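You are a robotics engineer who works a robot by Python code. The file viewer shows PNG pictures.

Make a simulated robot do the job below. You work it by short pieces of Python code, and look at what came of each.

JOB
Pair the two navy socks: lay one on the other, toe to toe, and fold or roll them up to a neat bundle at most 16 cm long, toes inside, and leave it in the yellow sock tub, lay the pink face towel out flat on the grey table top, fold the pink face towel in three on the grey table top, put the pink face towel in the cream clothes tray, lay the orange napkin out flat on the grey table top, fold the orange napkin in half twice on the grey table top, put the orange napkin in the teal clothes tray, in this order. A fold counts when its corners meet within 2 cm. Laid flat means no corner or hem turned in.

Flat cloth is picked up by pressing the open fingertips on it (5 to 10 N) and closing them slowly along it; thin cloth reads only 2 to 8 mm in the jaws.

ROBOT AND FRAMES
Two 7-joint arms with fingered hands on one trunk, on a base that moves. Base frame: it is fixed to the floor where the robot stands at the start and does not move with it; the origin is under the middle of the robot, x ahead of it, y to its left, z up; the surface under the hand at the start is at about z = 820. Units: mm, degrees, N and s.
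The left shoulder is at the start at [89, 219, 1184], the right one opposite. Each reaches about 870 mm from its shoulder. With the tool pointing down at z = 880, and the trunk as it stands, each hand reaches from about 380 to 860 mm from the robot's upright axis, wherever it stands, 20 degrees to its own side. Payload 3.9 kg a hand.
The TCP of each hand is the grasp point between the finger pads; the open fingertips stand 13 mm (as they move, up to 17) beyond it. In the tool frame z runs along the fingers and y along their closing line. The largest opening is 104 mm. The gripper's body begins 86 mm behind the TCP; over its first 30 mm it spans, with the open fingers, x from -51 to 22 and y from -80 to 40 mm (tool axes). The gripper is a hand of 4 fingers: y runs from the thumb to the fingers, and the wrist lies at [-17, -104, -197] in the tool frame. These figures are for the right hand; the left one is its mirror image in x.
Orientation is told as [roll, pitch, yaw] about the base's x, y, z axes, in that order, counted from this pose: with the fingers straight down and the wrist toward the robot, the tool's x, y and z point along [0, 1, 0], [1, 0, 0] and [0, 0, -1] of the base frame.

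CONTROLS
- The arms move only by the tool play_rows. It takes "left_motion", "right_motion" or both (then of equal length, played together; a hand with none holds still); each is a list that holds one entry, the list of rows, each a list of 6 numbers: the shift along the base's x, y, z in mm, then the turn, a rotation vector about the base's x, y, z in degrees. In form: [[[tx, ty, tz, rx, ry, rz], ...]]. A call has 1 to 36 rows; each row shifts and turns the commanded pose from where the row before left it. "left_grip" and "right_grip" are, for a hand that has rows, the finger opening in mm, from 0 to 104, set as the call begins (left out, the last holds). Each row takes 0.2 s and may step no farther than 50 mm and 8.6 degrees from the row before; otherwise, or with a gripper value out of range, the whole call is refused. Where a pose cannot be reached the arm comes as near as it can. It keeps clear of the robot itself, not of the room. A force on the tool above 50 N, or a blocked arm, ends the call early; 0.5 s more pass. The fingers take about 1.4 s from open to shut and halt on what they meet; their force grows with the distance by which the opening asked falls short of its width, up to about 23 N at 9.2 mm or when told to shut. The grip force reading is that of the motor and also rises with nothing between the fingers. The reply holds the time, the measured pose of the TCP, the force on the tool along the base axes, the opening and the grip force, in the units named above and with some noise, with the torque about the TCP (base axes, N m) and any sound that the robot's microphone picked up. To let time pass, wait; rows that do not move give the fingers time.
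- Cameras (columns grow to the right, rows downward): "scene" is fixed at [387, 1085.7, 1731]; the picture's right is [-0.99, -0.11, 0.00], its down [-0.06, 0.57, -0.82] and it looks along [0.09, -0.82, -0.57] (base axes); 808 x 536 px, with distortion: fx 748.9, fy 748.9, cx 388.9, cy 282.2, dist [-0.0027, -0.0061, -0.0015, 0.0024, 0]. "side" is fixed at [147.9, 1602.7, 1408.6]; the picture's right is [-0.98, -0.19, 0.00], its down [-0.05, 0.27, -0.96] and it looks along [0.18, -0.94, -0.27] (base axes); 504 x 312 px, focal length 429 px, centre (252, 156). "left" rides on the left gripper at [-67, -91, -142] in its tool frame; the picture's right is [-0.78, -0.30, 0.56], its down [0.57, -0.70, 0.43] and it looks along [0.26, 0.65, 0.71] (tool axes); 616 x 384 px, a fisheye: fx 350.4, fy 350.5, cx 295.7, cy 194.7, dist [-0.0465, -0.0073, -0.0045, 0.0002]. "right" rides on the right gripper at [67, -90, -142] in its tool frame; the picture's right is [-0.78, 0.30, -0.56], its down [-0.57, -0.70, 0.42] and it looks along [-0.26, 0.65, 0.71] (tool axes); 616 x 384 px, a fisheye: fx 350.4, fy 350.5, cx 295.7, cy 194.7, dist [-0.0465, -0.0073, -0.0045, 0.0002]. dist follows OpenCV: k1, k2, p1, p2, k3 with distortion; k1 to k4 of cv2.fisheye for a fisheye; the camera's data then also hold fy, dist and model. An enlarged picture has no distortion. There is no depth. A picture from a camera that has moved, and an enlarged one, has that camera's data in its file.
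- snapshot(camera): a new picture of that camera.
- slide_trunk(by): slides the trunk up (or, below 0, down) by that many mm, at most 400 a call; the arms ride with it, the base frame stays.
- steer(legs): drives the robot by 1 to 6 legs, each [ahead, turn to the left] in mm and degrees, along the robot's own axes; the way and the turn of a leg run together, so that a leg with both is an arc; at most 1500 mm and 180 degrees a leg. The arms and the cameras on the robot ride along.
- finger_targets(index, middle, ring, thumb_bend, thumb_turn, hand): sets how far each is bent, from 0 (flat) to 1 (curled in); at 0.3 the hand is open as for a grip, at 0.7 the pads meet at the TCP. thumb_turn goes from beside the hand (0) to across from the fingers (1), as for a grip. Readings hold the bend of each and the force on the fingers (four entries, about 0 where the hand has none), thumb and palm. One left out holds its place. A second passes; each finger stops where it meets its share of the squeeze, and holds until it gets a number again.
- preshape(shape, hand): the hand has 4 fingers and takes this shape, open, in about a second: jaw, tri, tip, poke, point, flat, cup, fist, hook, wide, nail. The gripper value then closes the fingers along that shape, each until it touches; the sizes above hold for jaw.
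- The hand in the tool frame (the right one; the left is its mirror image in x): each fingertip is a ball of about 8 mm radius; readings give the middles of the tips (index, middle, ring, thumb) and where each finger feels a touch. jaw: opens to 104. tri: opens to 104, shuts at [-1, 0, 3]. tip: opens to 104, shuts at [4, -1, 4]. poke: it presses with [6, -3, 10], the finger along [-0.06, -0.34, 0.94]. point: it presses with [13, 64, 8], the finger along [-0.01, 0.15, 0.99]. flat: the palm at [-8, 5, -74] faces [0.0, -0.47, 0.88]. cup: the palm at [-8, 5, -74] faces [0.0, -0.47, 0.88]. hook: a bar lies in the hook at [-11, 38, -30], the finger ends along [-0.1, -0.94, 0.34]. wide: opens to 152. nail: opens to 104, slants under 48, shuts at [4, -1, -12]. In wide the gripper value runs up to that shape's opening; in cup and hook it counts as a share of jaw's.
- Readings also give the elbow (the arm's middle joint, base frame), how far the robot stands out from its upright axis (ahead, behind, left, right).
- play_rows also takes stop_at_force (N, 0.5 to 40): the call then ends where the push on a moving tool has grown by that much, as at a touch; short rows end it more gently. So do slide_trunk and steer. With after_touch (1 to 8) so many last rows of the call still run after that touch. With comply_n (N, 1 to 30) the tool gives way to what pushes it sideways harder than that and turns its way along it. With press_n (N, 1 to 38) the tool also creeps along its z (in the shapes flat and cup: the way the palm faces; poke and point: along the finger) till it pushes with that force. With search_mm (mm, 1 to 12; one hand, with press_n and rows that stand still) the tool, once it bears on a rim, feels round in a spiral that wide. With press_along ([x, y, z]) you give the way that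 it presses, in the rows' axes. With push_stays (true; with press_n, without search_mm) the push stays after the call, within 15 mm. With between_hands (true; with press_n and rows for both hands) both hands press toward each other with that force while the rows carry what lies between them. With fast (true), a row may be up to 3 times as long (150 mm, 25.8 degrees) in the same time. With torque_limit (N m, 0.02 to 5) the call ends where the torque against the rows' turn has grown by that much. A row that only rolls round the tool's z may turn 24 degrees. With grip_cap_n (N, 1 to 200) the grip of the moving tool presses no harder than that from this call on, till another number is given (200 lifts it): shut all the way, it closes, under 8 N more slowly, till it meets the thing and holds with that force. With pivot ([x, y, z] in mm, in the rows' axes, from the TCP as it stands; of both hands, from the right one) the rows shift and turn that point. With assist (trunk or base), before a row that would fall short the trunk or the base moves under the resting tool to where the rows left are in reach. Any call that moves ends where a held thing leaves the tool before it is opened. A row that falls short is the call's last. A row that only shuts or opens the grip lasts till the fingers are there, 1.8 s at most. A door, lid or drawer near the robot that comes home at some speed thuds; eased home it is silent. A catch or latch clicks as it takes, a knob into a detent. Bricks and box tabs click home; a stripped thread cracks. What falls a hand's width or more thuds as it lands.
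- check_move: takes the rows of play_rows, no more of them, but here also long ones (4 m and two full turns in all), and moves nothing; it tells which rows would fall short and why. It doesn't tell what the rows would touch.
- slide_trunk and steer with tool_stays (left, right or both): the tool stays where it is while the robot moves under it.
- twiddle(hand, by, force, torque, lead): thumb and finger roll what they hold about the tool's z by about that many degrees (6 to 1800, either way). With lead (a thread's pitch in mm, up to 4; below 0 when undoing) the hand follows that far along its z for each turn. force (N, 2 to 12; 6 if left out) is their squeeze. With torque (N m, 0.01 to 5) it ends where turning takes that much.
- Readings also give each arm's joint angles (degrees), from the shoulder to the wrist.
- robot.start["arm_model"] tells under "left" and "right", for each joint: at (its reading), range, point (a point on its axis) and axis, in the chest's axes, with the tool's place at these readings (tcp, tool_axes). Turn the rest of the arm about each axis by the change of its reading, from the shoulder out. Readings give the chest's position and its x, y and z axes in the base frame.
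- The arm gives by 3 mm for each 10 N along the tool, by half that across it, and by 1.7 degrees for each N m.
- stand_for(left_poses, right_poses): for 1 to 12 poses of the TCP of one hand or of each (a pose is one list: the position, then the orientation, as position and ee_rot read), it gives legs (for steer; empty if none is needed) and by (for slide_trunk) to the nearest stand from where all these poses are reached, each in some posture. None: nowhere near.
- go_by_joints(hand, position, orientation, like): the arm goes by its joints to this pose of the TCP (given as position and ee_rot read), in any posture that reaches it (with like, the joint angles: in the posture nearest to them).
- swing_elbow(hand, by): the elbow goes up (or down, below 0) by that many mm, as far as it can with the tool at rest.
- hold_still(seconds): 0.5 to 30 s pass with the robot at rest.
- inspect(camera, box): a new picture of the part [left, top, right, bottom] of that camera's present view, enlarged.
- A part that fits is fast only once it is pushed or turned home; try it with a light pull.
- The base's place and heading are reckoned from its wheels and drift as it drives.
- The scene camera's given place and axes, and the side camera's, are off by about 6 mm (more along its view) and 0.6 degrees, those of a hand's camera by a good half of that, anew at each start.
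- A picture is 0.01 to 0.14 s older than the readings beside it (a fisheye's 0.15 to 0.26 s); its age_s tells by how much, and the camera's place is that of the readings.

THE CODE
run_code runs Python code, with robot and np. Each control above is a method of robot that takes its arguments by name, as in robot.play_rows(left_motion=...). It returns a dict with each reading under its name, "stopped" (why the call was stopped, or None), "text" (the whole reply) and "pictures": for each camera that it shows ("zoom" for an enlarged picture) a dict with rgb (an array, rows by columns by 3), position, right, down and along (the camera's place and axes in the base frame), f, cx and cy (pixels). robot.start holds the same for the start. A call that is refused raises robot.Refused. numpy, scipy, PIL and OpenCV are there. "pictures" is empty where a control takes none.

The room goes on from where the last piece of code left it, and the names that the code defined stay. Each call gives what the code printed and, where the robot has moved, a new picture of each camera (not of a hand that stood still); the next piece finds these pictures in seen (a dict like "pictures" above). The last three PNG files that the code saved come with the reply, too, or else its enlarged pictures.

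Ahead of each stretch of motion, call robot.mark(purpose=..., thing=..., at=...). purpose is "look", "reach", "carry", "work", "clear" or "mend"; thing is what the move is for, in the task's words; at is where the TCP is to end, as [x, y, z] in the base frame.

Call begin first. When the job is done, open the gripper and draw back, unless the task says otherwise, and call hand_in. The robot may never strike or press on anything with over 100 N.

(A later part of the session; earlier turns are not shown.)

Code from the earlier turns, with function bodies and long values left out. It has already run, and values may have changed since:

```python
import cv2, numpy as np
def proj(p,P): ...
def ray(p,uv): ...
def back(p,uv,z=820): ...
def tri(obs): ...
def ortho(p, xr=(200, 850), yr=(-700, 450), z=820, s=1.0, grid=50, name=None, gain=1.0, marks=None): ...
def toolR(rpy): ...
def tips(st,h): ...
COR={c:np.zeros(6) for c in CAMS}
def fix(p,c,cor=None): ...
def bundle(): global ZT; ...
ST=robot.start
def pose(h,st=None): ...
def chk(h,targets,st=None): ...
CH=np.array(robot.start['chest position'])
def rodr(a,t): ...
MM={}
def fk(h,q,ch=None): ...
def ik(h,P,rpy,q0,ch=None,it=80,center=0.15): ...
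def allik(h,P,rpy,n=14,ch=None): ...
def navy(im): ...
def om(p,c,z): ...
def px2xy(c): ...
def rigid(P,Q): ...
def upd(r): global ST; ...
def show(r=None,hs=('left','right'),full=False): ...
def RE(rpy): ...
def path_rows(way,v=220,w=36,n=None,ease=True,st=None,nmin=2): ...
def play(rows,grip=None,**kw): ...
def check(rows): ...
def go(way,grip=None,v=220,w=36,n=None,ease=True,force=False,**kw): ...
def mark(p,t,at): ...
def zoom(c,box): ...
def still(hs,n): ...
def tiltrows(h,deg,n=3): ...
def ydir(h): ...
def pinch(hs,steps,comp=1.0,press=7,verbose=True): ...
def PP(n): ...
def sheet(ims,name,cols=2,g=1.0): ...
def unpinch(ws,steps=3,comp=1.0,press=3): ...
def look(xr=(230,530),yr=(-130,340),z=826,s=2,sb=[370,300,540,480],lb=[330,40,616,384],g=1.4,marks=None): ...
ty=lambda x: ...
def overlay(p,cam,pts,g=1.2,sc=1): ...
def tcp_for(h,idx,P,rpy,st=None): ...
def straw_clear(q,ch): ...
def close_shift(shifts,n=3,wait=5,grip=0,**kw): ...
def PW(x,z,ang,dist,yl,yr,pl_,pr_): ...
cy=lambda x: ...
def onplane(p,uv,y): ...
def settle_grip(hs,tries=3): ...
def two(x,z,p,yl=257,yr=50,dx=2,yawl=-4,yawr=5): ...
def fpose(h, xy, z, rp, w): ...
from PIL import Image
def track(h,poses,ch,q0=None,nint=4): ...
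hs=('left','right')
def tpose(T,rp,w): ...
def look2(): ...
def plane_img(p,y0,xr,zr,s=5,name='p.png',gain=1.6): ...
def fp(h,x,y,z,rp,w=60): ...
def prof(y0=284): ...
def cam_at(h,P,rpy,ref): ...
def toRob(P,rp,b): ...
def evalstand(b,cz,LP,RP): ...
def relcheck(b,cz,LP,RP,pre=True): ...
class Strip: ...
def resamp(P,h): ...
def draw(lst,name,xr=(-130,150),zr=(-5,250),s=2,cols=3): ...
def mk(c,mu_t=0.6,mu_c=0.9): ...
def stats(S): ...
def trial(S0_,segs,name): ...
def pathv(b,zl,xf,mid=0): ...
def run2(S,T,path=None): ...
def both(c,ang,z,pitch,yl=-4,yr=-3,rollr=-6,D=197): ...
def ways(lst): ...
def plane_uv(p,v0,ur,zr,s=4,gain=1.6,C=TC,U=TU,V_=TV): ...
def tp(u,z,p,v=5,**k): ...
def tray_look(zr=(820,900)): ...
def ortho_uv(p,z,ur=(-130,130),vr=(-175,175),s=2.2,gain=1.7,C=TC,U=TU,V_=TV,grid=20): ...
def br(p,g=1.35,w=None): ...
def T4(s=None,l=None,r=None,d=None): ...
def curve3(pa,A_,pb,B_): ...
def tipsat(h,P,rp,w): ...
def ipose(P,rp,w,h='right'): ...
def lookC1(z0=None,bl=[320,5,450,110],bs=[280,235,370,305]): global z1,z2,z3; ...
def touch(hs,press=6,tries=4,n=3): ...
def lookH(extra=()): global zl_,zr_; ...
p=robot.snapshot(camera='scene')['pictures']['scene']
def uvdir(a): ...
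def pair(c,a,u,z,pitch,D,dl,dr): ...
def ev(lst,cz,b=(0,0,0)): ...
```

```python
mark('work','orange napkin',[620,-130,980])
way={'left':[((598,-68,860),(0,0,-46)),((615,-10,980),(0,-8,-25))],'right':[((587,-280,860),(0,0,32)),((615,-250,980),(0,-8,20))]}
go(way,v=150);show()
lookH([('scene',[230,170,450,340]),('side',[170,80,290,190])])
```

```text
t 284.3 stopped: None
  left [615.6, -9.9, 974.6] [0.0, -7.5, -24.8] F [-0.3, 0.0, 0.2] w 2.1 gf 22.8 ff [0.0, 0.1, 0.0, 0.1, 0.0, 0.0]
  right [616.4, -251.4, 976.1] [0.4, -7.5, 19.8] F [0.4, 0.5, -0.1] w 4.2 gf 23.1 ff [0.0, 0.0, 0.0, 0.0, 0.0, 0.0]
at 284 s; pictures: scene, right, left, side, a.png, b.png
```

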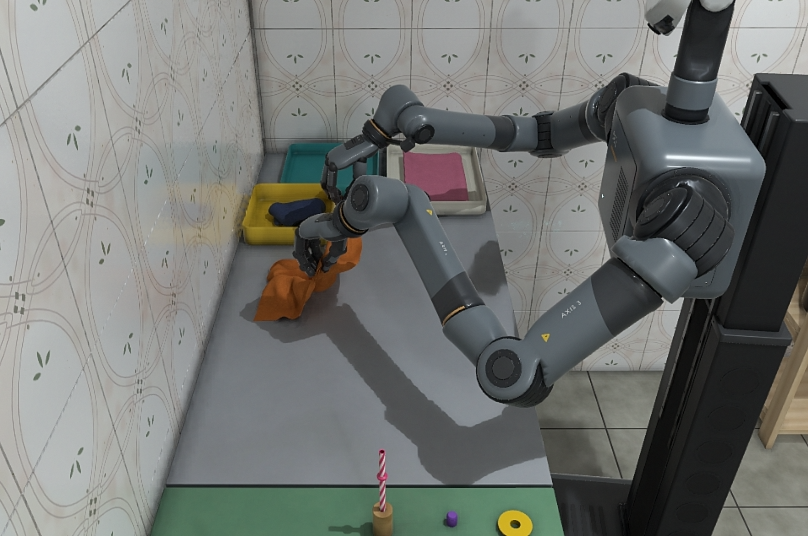

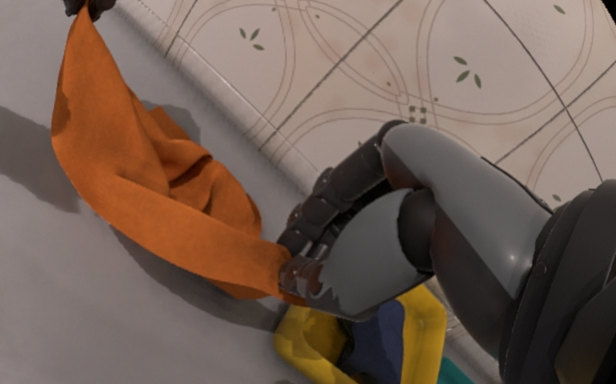

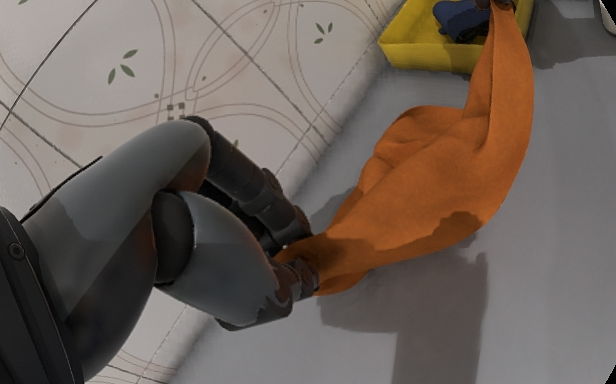

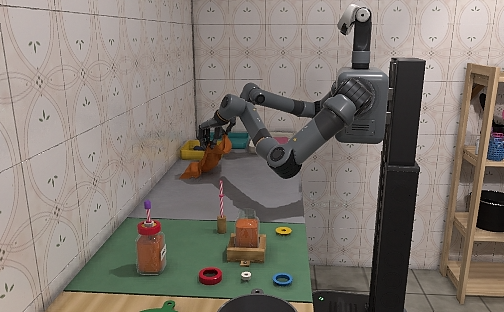

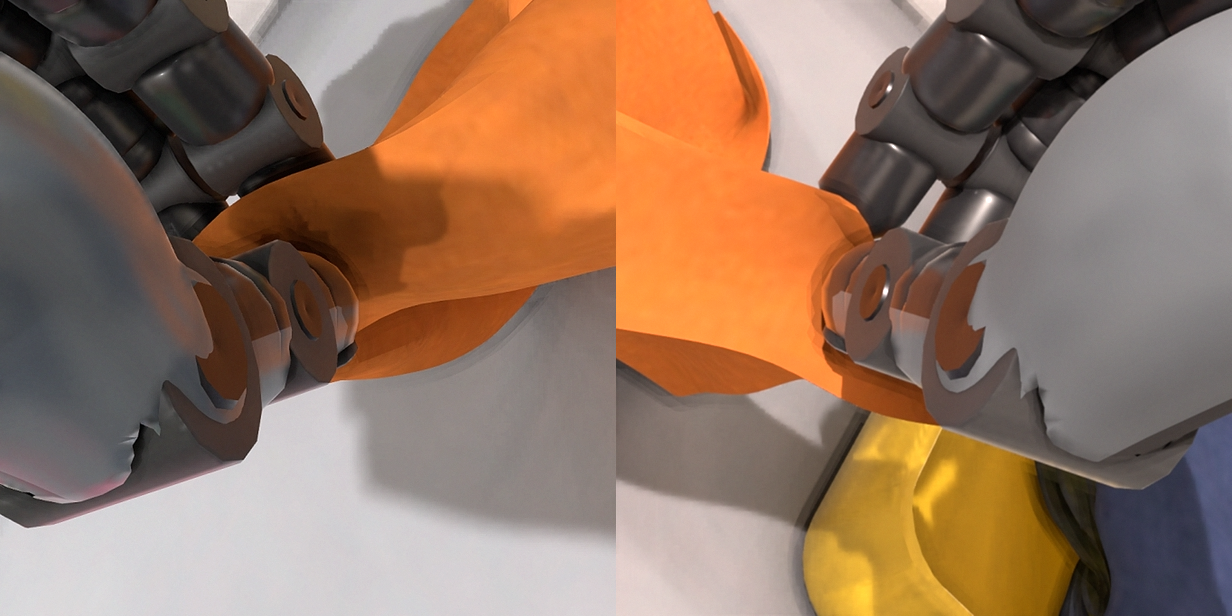

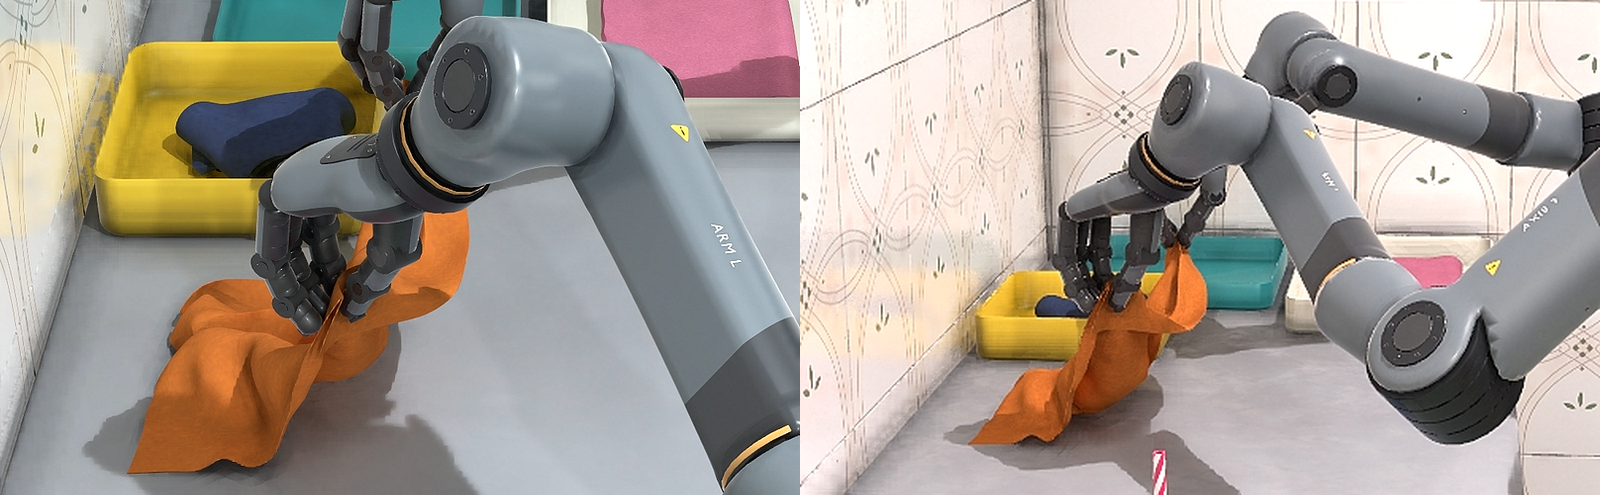

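```python
lst=[pair((660,-75),3,0,1100,-12,272,-14,14),pair((690,-40),4,0,1185,-15,282,-8,8)]
print(ev(lst,1211))
rows=path_rows(ways(lst),v=200);print(len(rows['left']),check(rows))
mark('work','orange napkin',[690,-40,1185])
go(ways(lst),v=200);show(full=True)
```

```text
[[(0.0, 33), (0.0, 36)], [(0.0, 35), (0.0, 42)]]
8 (True, 'every row is in reach\nleft fingertips at the last pose, as now bent (base frame): [[690.0, 93.0, 1184.0], [690.0, 112.0, 1184.0], [685.0, 131.0, 1187.0], [675.0, 101.0, 1183.0]]\nright fingertips at the last pose, as now bent (base frame): [[707.0, -172.0, 1183.0], [710.0, -190.0, 1183.0], [709.0, -210.0, 1185.0], [693.0, -183.0, 1181.0]]')
t 286.8 stopped: None
  left [682.4, 101.3, 1185.1] [0.0, -15.1, -4.4] F [1.0, -0.8, -0.6] w 2.1 gf 22.6 ff [0.0, 0.0, 0.1, 0.0, 0.0, 0.0]
     q [57.8, 28.7, -24.5, 100.4, 24.5, -92.6, 38.6] elbow [344.9, 301.2, 1108.9] tips [[-8.2, 9.1, 4.3], [11.1, 8.6, 3.4], [30.0, 2.6, -0.2], [0.3, -6.5, 1.6]]
  right [698.1, -181.0, 1182.9] [0.1, -15.2, 11.8] F [-0.2, -0.1, -0.6] w 4.1 gf 23.2 ff [0.0, 0.0, 0.0, 0.0, 0.1, 0.0]
     q [55.2, 45.4, -23.6, 100.5, 43.5, -80.3, 30.9] elbow [313.0, -378.3, 1136.2] tips [[7.8, 8.9, 2.6], [-11.0, 8.0, 3.5], [-30.0, 3.7, -0.3], [0.4, -7.2, 0.5]]
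at 287 s; pictures: scene, right, left, side
```

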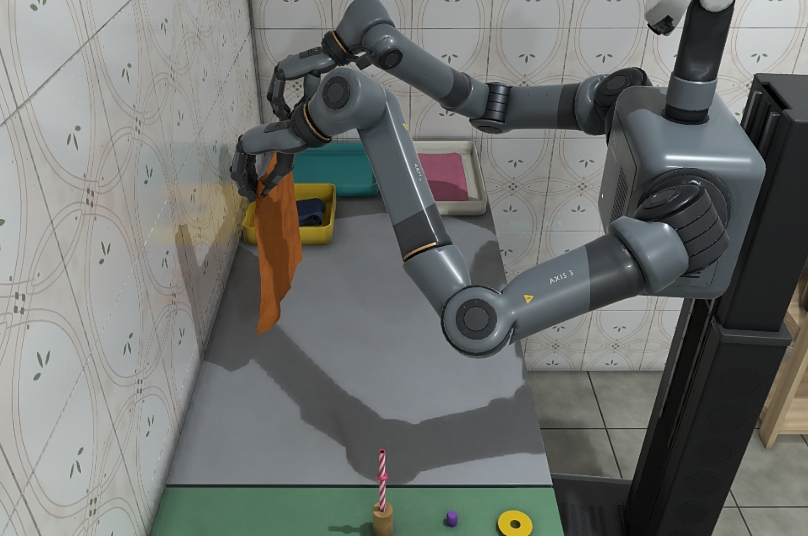

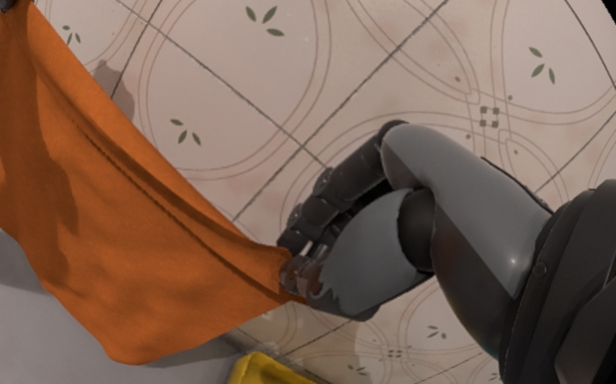

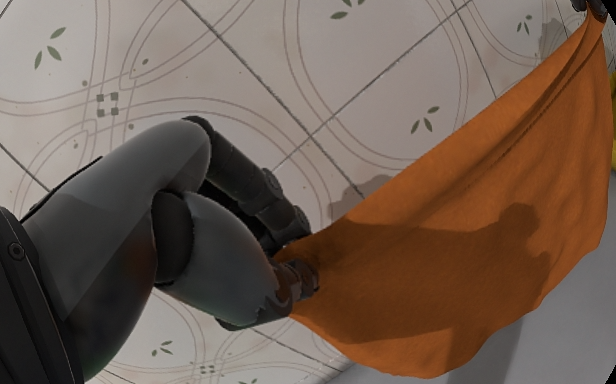

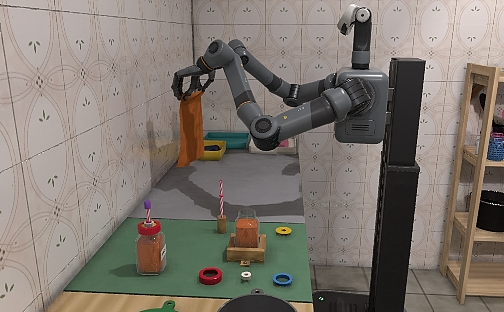

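```python
lookH([('scene',[170,110,400,340]),('side',[150,50,290,190])])
```

```text
at 289 s; pictures: a.png, b.png
```

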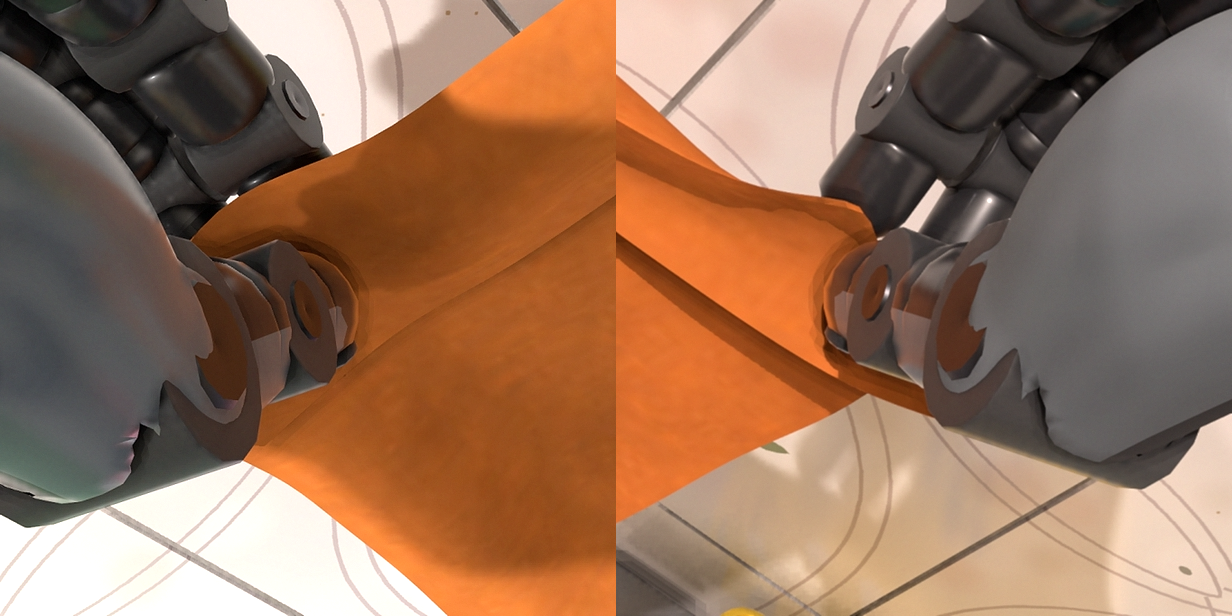

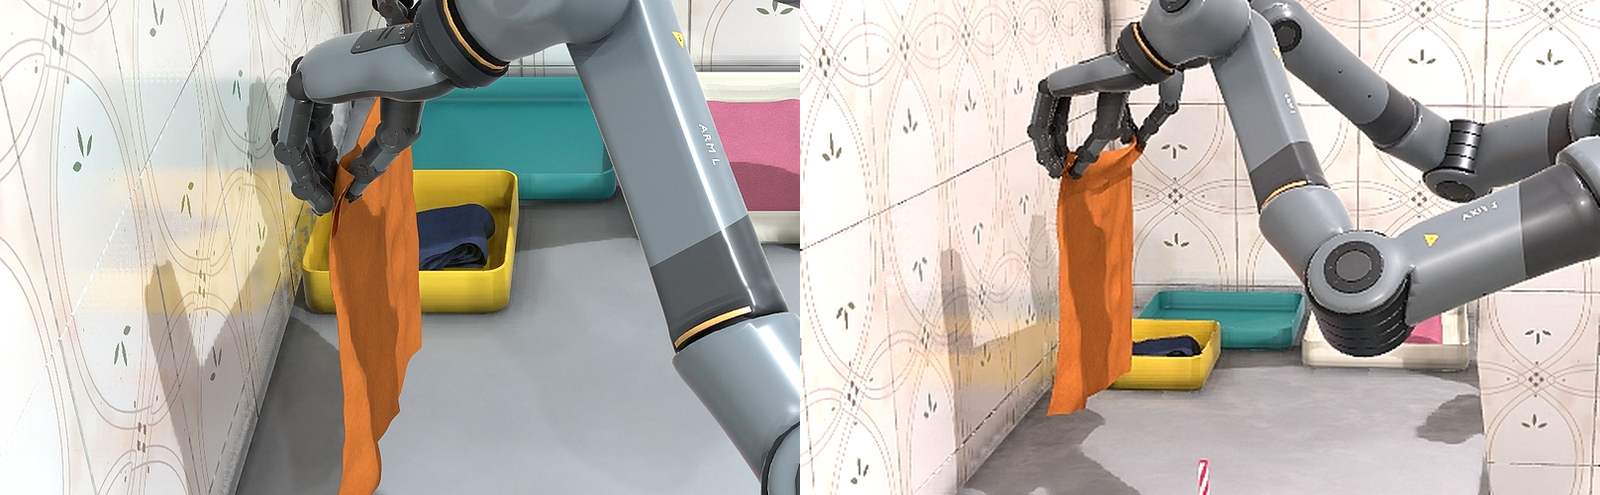

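```python
zs=zoom('scene',[225,130,325,230]); zd=zoom('side',[165,70,225,130])
zs2=zoom('scene',[230,240,330,340]); zd2=zoom('side',[165,120,225,180])
print(zs['rgb'].shape,zd['rgb'].shape)
Image.fromarray(np.hstack([br(zs,1.5,700),br(zd,1.3,700)])).save('a.png')
Image.fromarray(np.hstack([br(zs2,1.5,700),br(zd2,1.3,700)])).save('b.png')
print(COR.keys())
```

```text
(539, 808, 3) (312, 504, 3)
Traceback (most recent call last):
  File "code169", line 4, in <module>
    Image.fromarray(np.hstack([br(zs,1.5,700),br(zd,1.3,700)])).save('a.png')
                    ~~~~~~~~~^^^^^^^^^^^^^^^^^^^^^^^^^^^^^^^^^
ValueError: all the input array dimensions except for the concatenation axis must match exactly, but along dimension 0, the array at index 0 has size 466 and the array at index 1 has size 433
at 289 s; pictures: 741_zoom.png, 742_zoom.png, 743_zoom.png
```

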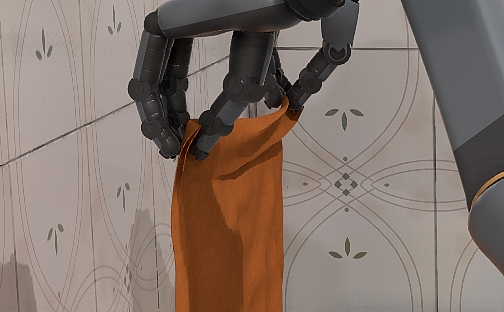

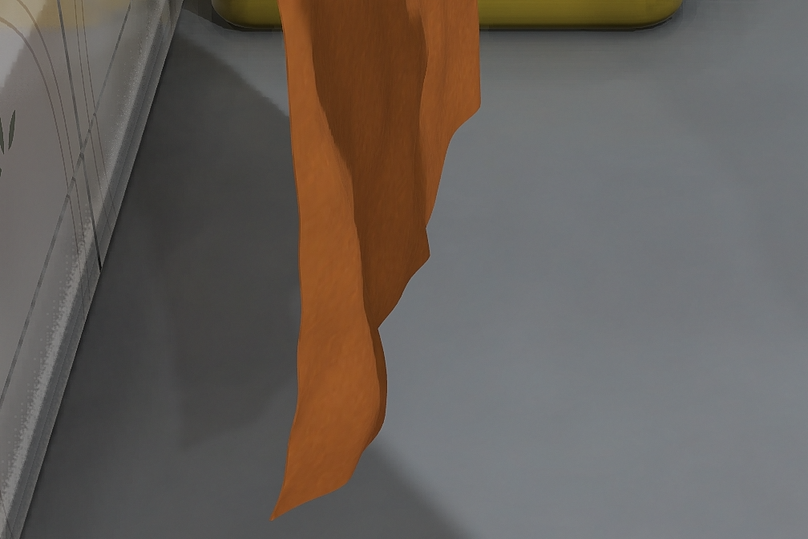

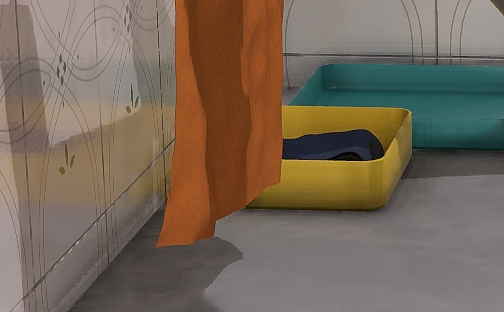

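```python
zs_=fix(zs2,'scene'); zd_=fix(zd2,'side')
print(tri([(zs_,(271,520)),(zd_,(156,247))]),tri([(zs_,(480,107)),(zd_,(280,182))]))
za=zoom('scene',[235,160,295,220]); zb=zoom('side',[168,72,222,112])
Image.fromarray(br(za,1.6,900)).save('a.png');Image.fromarray(br(zb,1.5,900)).save('b.png')
```

```text
(array([705.4, 146.1, 926. ]), [np.float64(0.4107588333355377), np.float64(0.41075883333584096)]) (array([ 698.6, -130.8,  898.5]), [np.float64(0.42401767768468185), np.float64(0.42401767768462195)])
at 289 s; pictures: a.png, b.png
```

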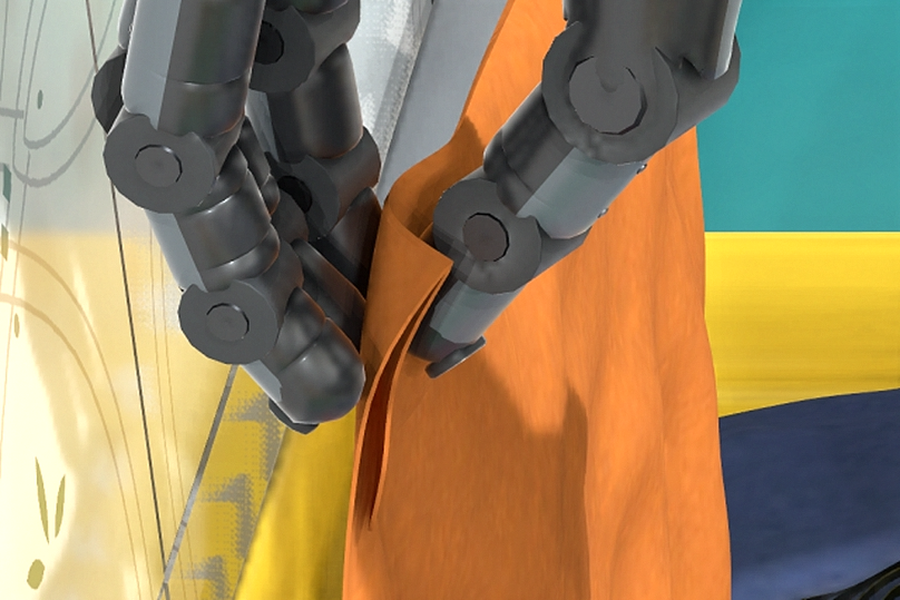

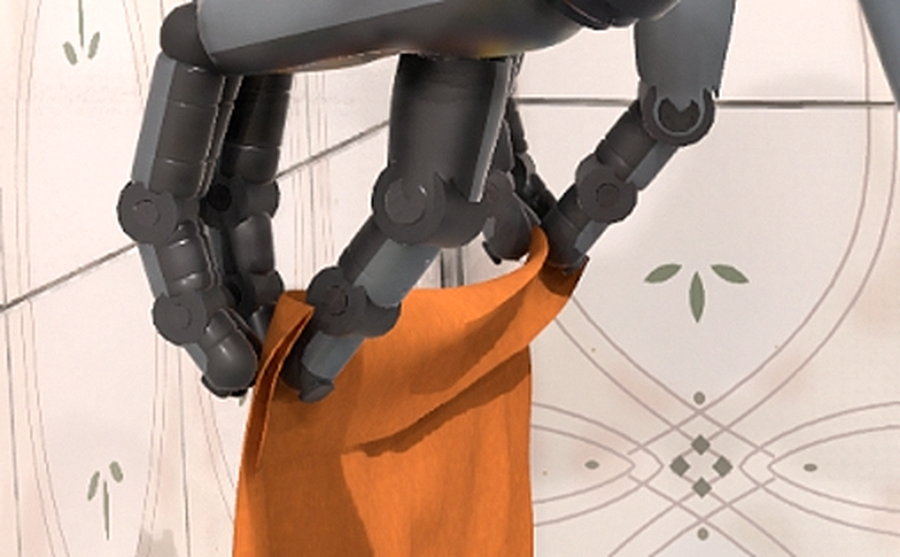

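```python
def hp(c,a,u,v,z,pitch,yaw,roll=0):
    U,V=uvdir(a);return (np.r_[np.array(c,float)+U*u+V*v,z],(roll,pitch,yaw))
def summ(o): return [(round(max(x[0] for x in h),1),[x[1] for x in h]) for h in o]
a=5
for cz in (1211,1260,1310):
  for c in ((500,-30),(540,-30)):
    lay=[pair(c,0,100,1080,0,282,-8,8),pair(c,0,-110,880,25,282,-8,8),pair(c,0,-105,834,0,282,-8,8),pair(c,0,-130,834,-5,282,-8,8)]
    f1=[pair(c,a,-140,835,0,280,-12,12),pair(c,a,0,960,5,280,-8,8),pair(c,a,140,845,20,280,-8,8)]
    f1p=[pair(c,a,140,835,0,280,8,-8),pair(c,a,0,960,-5,280,0,0),pair(c,a,-140,845,-20,280,0,0)]
    def f2(u0):
        return [(hp(c,a,u0+22,v,z,p,a-75),hp(c,a,u0+143,v,z,-p,a+82)) for v,z,p in ((140,835,0),(0,960,5),(-140,845,20))]
    print(cz,c,'\n lay',summ(ev(lay,cz)),'\n push',summ(ev(f1,cz)),'f2',summ(ev(f2(0),cz)),'\n pull',summ(ev(f1p,cz)),'f2',summ(ev(f2(-165),cz)))
```

```text
1211 (500, -30) 
 lay [(0.0, [26, 6, 6, 5]), (0.0, [24, 4, 4, 2])] 
 push [(0.0, [4, 12, 39]), (0.0, [2, 12, 45])] f2 [(0.0, [32, 33, 28]), (0.0, [27, 43, 35])] 
 pull [(0.0, [38, 8, 11]), (0.0, [50, 8, 7])] f2 [(0.0, [3, 4, 34]), (0.0, [42, 23, 42])]
1211 (540, -30) 
 lay [(0.0, [32, 13, 11, 9]), (0.0, [34, 11, 9, 7])] 
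 push [(0.0, [8, 18, 44]), (0.0, [7, 20, 48])] f2 [(0.0, [41, 42, 22]), (31.4, [23, 41, 11])] 
 pull [(0.0, [42, 15, 14]), (0.0, [53, 15, 10])] f2 [(0.0, [9, 10, 34]), (0.0, [47, 32, 46])]
1260 (500, -30) 
 lay [(0.0, [27, 11, 14, 13]), (0.0, [25, 9, 12, 11])] 
 push [(0.0, [12, 15, 42]), (0.0, [10, 16, 49])] f2 [(0.0, [38, 36, 24]), (1693.6, [14, 1, 1])] 
 pull [(0.0, [45, 14, 20]), (0.0, [55, 12, 17])] f2 [(0.0, [10, 8, 31]), (0.0, [47, 25, 48])]
1260 (540, -30) 
 lay [(0.0, [34, 18, 19, 17]), (0.0, [34, 16, 17, 15])] 
 push [(0.0, [16, 22, 46]), (0.0, [15, 24, 50])] f2 [(0.0, [47, 45, 14]), (57.4, [21, 43, 17])] 
 pull [(0.0, [46, 20, 23]), (0.0, [53, 20, 20])] f2 [(0.0, [15, 14, 30]), (0.0, [44, 35, 46])]
1310 (500, -30) 
 lay [(0.0, [29, 18, 24, 23]), (0.0, [26, 16, 22, 21])] 
 push [(0.0, [21, 20, 47]), (0.0, [19, 21, 51])] f2 [(0.0, [45, 40, 17]), (1728.6, [10, 1, 1])] 
 pull [(0.0, [46, 20, 30]), (0.0, [52, 18, 28])] f2 [(0.0, [18, 13, 27]), (0.0, [44, 30, 50])]
1310 (540, -30) 
 lay [(0.0, [37, 25, 28, 27]), (0.0, [36, 23, 26, 25])] 
 push [(0.0, [25, 27, 43]), (0.0, [23, 29, 36])] f2 [(22.2, [54, 50, 3]), (77.0, [19, 38, 19])] 
 pull [(0.0, [43, 26, 33]), (0.0, [48, 25, 31])] f2 [(0.0, [23, 18, 26]), (0.0, [40, 39, 46])]
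at 289 s; pictures: none, as the robot has not moved
```

```python
def pr(x,y,zl,zr,pitch,D=283,yl=-6,yr=9,dx=0):
    return ((x+dx,y+D/2,zl),(0,pitch,yl)),((x-dx,y-D/2,zr),(0,pitch,yr))
lst=[pr(728,-35,1145,1168,-13,dx=-6),pr(700,-32,1090,1112,-10,dx=-5),pr(605,-30,985,1000,0,dx=-3),pr(505,-30,900,903,16),pr(440,-30,872,866,28)]
print(summ(ev(lst,1211)))
rows=path_rows(ways(lst),v=150);print(len(rows['left']),check(rows))
mark('carry','orange napkin',[440,-30,870])
go(ways(lst),v=150);show(full=True)
lookH([('scene',[240,230,460,380]),('side',[170,130,300,200])])
```

```text
[(0.0, [37, 42, 27, 20, 17]), (0.0, [43, 43, 26, 18, 16])]
21 (True, 'every row is in reach\nleft fingertips at the last pose, as now bent (base frame): [[443.0, 103.0, 865.0], [444.0, 122.0, 866.0], [444.0, 141.0, 871.0], [432.0, 112.0, 875.0]]\nright fingertips at the last pose, as now bent (base frame): [[446.0, -163.0, 860.0], [448.0, -182.0, 860.0], [450.0, -201.0, 865.0], [435.0, -173.0, 869.0]]')
t 294.1 stopped: None
  left [438.2, 111.3, 873.8] [0.1, 28.0, -5.4] F [-0.3, 0.2, 0.3] w 1.5 gf 23.3 ff [0.0, 0.0, 0.0, 0.0, 0.0, 0.0]
     q [18.3, 28.5, -35.0, 121.0, 30.2, -108.2, 45.6] elbow [189.2, 335.3, 972.0] tips [[-8.2, 9.1, 4.3], [11.1, 8.6, 3.4], [29.8, 1.3, 0.1], [0.3, -6.5, 1.6]]
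  right [442.2, -171.8, 867.7] [0.1, 28.1, 9.1] F [0.2, 0.2, -0.9] w 4.0 gf 22.6 ff [0.0, 0.0, 0.0, 0.0, 0.0, 0.0]
     q [20.0, 47.4, -36.6, 123.9, 44.8, -96.4, 45.8] elbow [184.3, -420.7, 1027.0] tips [[7.8, 8.9, 2.6], [-11.3, 7.9, 2.7], [-29.9, 3.2, -0.3], [0.4, -7.2, 0.5]]
at 294 s; pictures: scene, right, left, side, a.png, b.png
```

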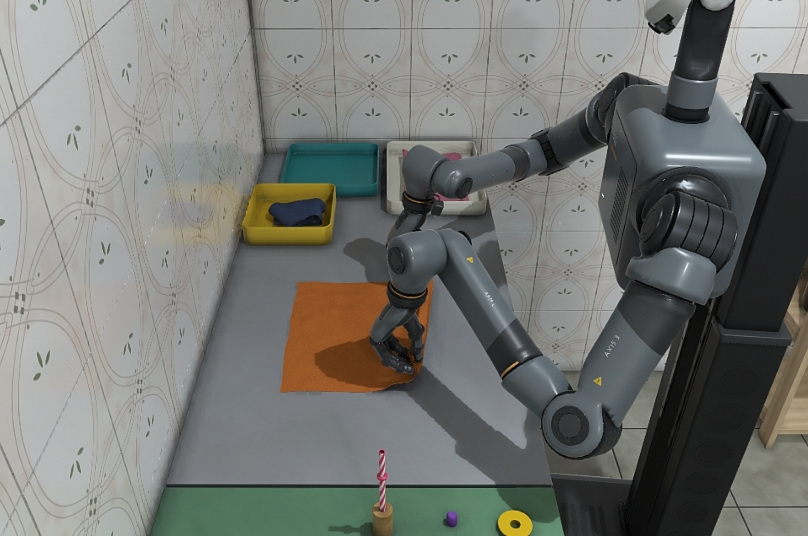

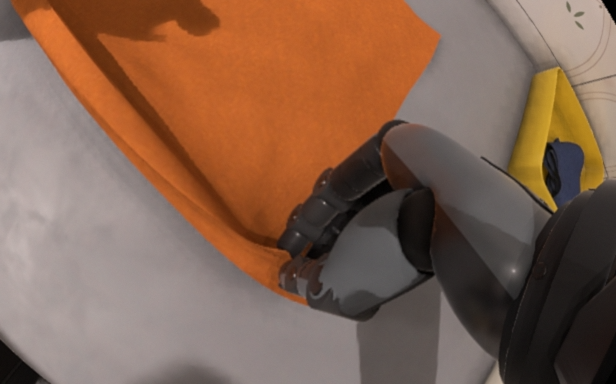

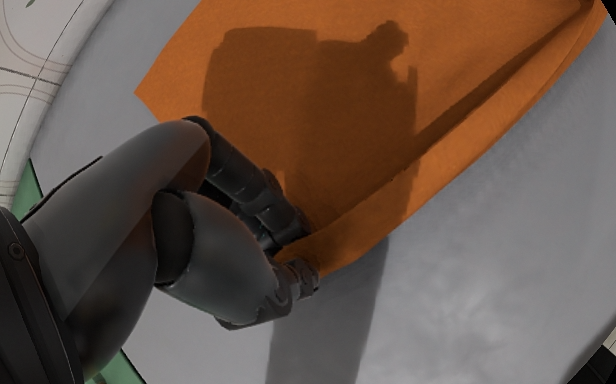

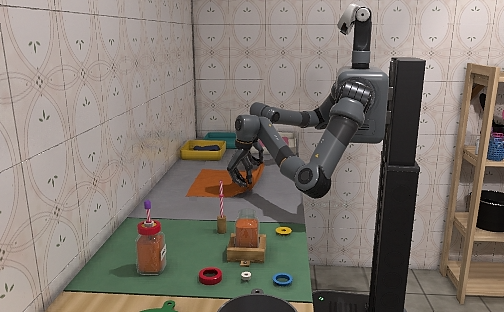

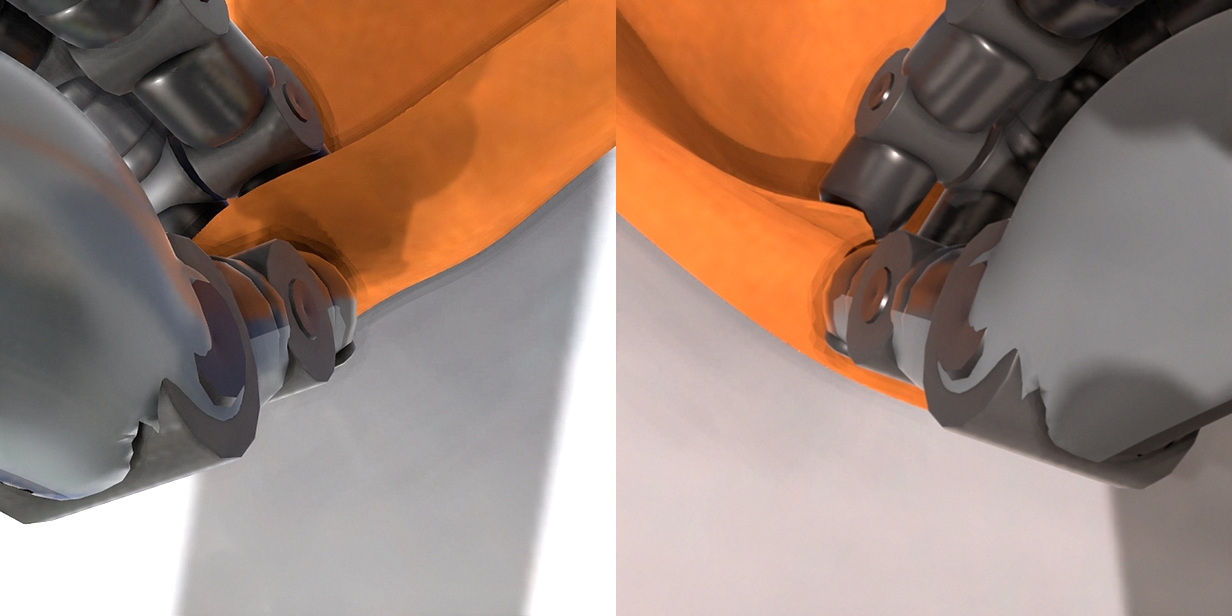

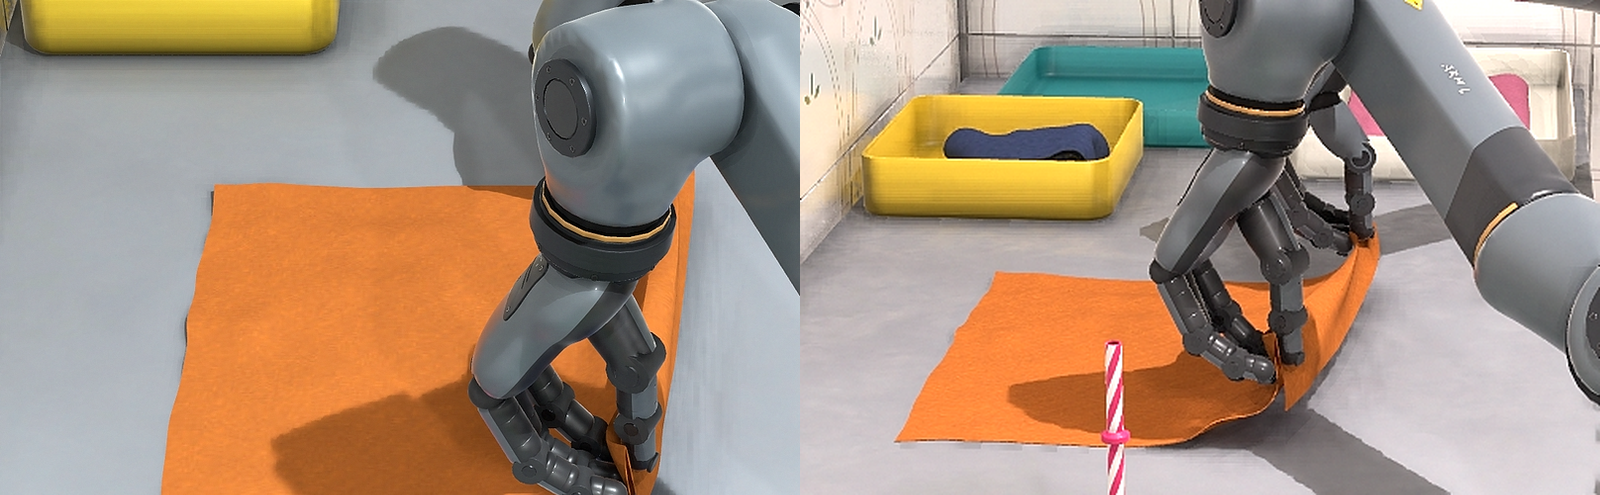

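```python
zs=fix(zoom('scene',[265,265,465,405]),'scene')
ortho(zs,(350,780),(-240,200),821,2.0,50,'a.png',1.4)
za=fix(zoom('scene',[380,335,440,395]),'scene'); zb=fix(zoom('side',[226,160,276,200]),'side')
Image.fromarray(np.hstack([plane_img(za,140,(390,500),(815,905),7,gain=1.7),plane_img(zb,140,(390,500),(815,905),7,gain=1.5)])).save('b.png')
```

```text
at 294 s; pictures: a.png, b.png
```

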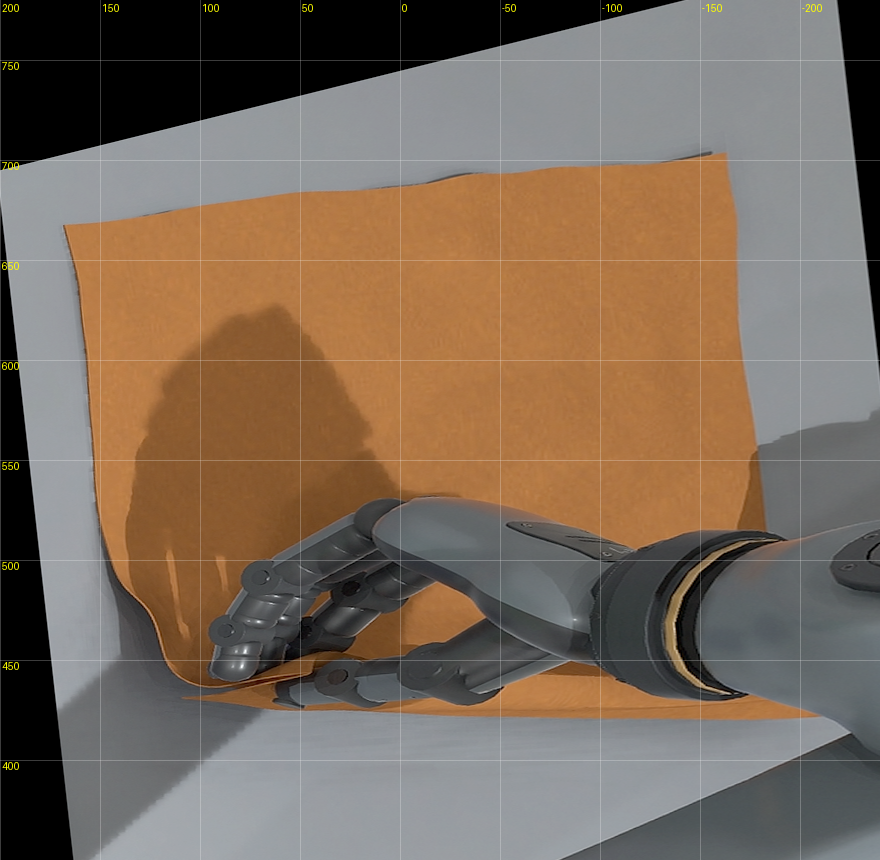

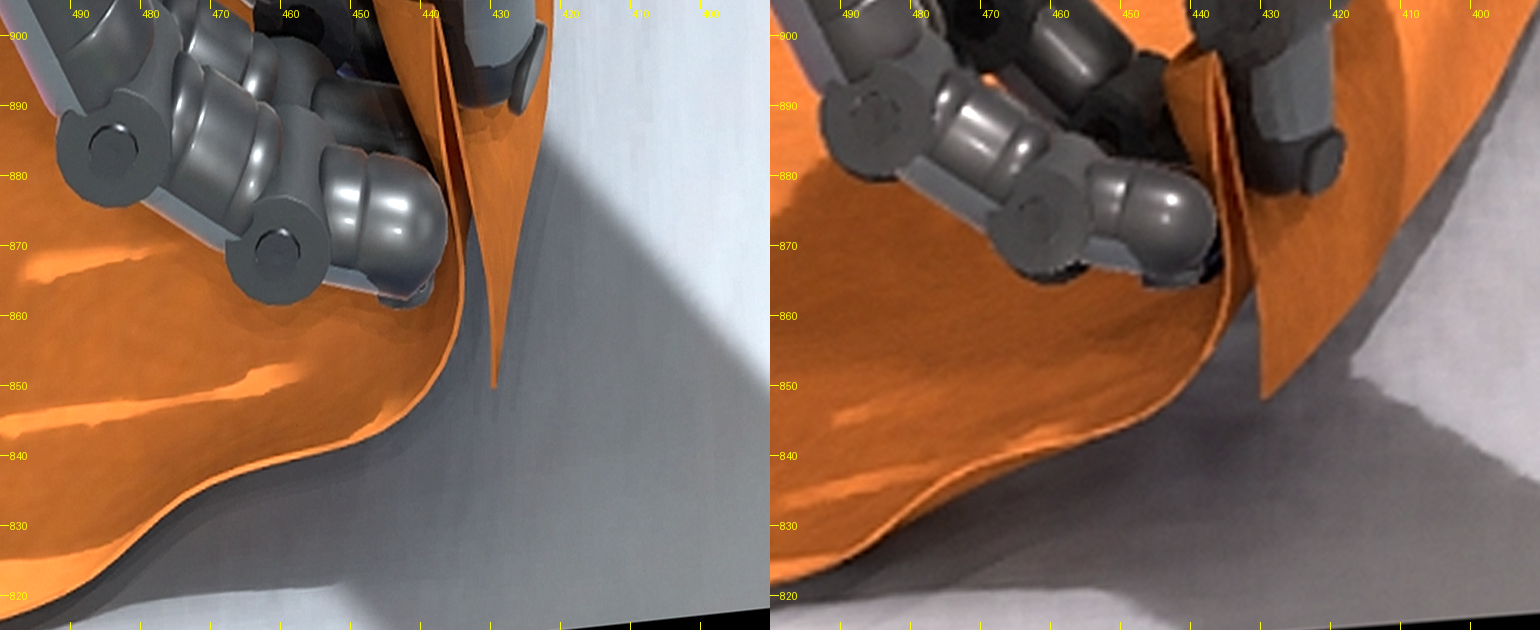

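```python
lst=[pr(420,-30,847,843,24,dx=-2),pr(428,-30,839,837,14,dx=0),pr(434,-30,835,834.5,2,dx=1)]
mark('carry','orange napkin',[434,-30,835])
go(ways(lst),v=70,w=22);show(full=True)
lookH()
za=fix(zoom('scene',[380,340,450,400]),'scene'); zb=fix(zoom('side',[226,160,282,202]),'side')
Image.fromarray(np.hstack([plane_img(za,140,(380,500),(805,885),6,gain=1.7),plane_img(zb,140,(380,500),(805,885),6,gain=1.5)])).save('b.png')
```

```text
t 296.8 stopped: None
  left [434.2, 111.4, 835.0] [0.1, 2.2, -6.4] F [0.2, -0.6, 0.4] w 1.5 gf 23.4 ff [0.0, 0.0, 0.1, 0.0, 0.0, 0.0]
     q [1.4, 36.8, -44.1, 129.1, 0.6, -78.4, 49.9] elbow [96.6, 378.5, 968.2] tips [[-6.7, 9.7, 3.9], [11.1, 8.6, 3.4], [29.8, 1.3, 0.1], [0.3, -6.5, 1.6]]
  right [431.4, -171.0, 834.6] [-0.4, 2.0, 9.1] F [0.3, 0.2, 0.0] w 3.9 gf 22.7 ff [0.0, 0.0, 0.0, 0.0, 0.0, 0.0]
     q [-1.0, 52.7, -40.6, 133.2, 9.3, -68.7, 51.7] elbow [82.8, -442.9, 1019.7] tips [[7.8, 8.9, 2.6], [-10.5, 9.1, 4.0], [-29.9, 3.2, -0.3], [0.4, -7.2, 0.5]]
at 298 s; pictures: scene, right, left, side, a.png, b.png
```

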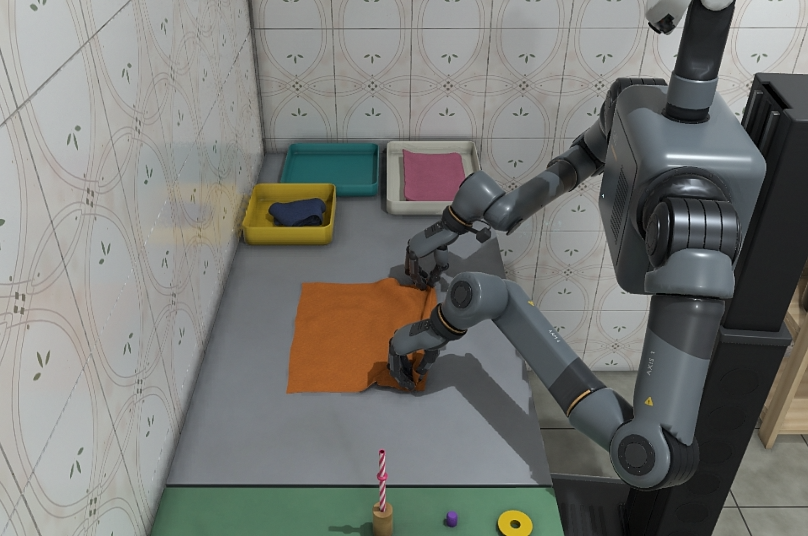

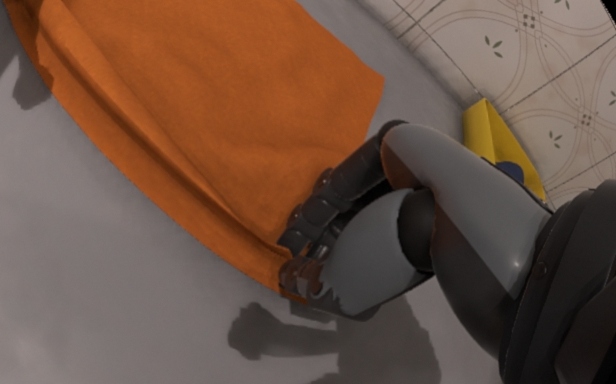

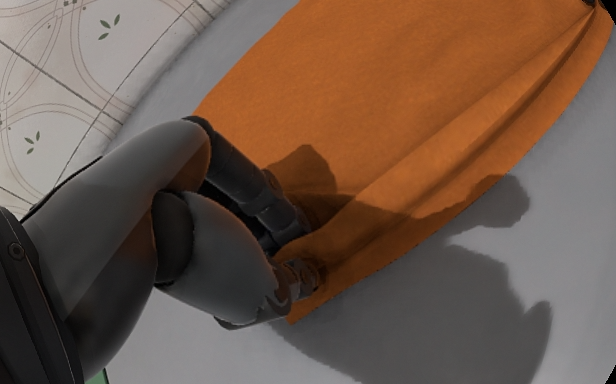

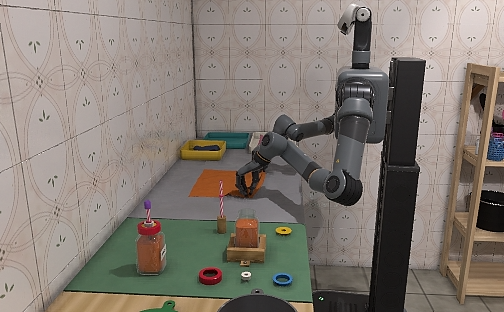

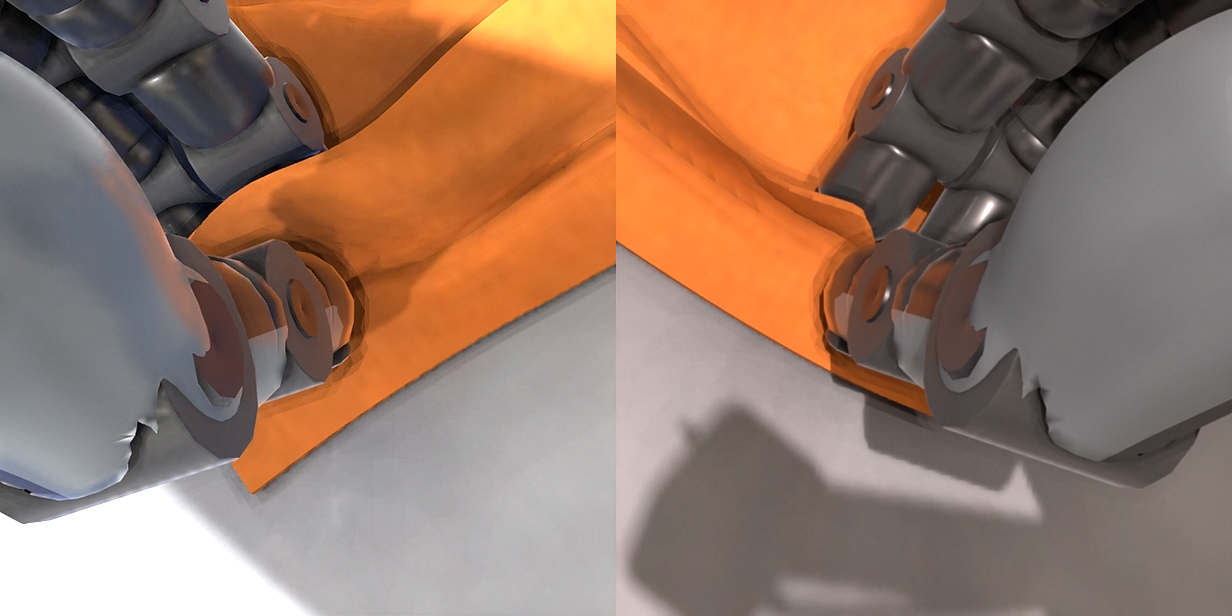

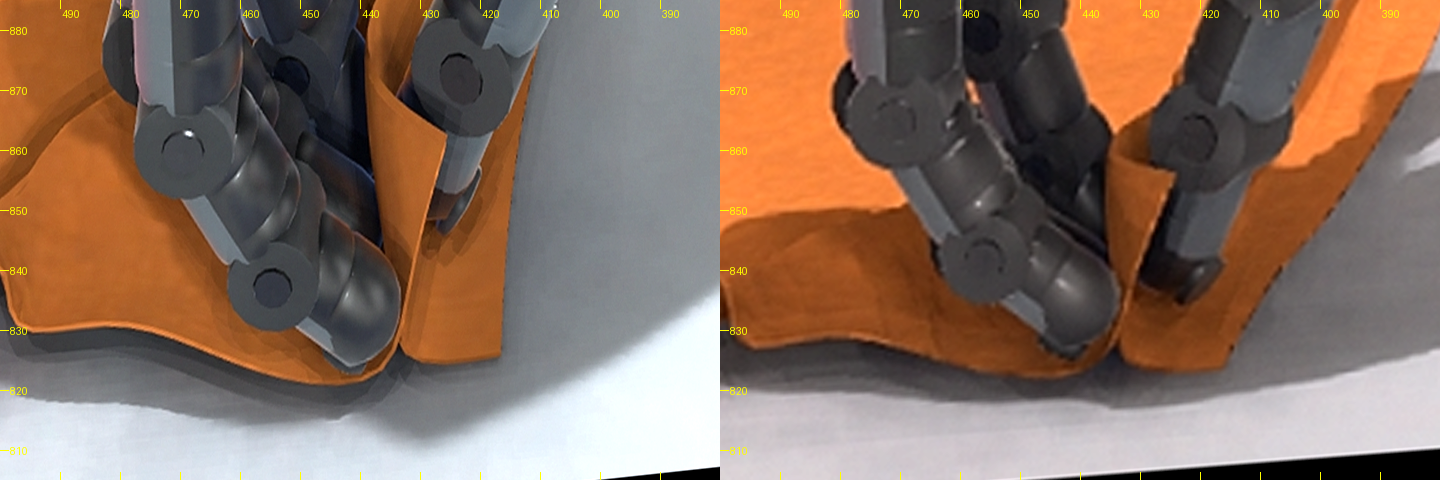

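```python
p=fix(robot.snapshot(camera='scene')['pictures']['scene'],'scene')
print(back(p,(287.5,392.5),821),back(p,(301.5,282.5),821))
mark('work','orange napkin',[375,-30,836])
upd(robot.slide_trunk(by=70,tool_stays='both'));show();print(ST['chest position'])
print({h:tips(ST,h).round(1).tolist() for h in hs})
way={h:[(np.array(ST[h+'_position'])*[1,1,0]+[-2,0,831.8],(0,-7,ST[h+'_ee_rot'][2]))] for h in hs}
go(way,n=3,press_n=3.5);show()
print({h:tips(ST,h).round(1).tolist() for h in hs})
```

```text
[653.9 166.3 821. ] [ 695.  -161.8  821. ]
t 299.9 stopped: None
  left [434.4, 111.2, 833.6] [0.0, 2.3, -6.3] F [-0.4, 0.0, 1.6] w 1.5 gf 22.9 ff [0.0, 0.1, 0.0, 0.0, 0.1, 0.0]
  right [431.7, -171.3, 832.7] [-0.4, 2.0, 9.0] F [0.6, -0.3, 1.8] w 3.5 gf 23.0 ff [0.0, 0.0, 0.0, 0.1, 0.1, 0.0]
[-1.6, -2.4, 1277.7]
{'left': [[443.1, 103.5, 829.3], [444.0, 121.3, 829.9], [439.0, 140.7, 833.4], [427.9, 112.2, 832.3]], 'right': [[439.2, -162.2, 829.7], [442.2, -180.3, 828.5], [439.6, -200.3, 833.1], [424.5, -172.0, 832.4]]}
t 301.1 stopped: None
  left [432.9, 112.6, 832.9] [0.1, -7.3, -6.2] F [-0.9, 0.4, 3.7] w 1.5 gf 23.1 ff [0.0, 0.0, 0.0, 0.0, 0.1, 0.0]
  right [427.5, -170.0, 833.0] [0.2, -7.1, 9.1] F [-1.1, -0.5, 4.4] w 3.3 gf 22.9 ff [0.0, 0.0, 0.0, 0.1, 0.1, 0.0]
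{'left': [[442.2, 104.9, 830.3], [443.0, 122.7, 830.6], [437.4, 142.1, 833.0], [426.7, 113.6, 830.5]], 'right': [[435.3, -160.8, 831.5], [438.6, -178.8, 830.1], [435.3, -199.0, 833.6], [420.4, -170.7, 831.6]]}
at 301 s; pictures: scene, right, left, side
```

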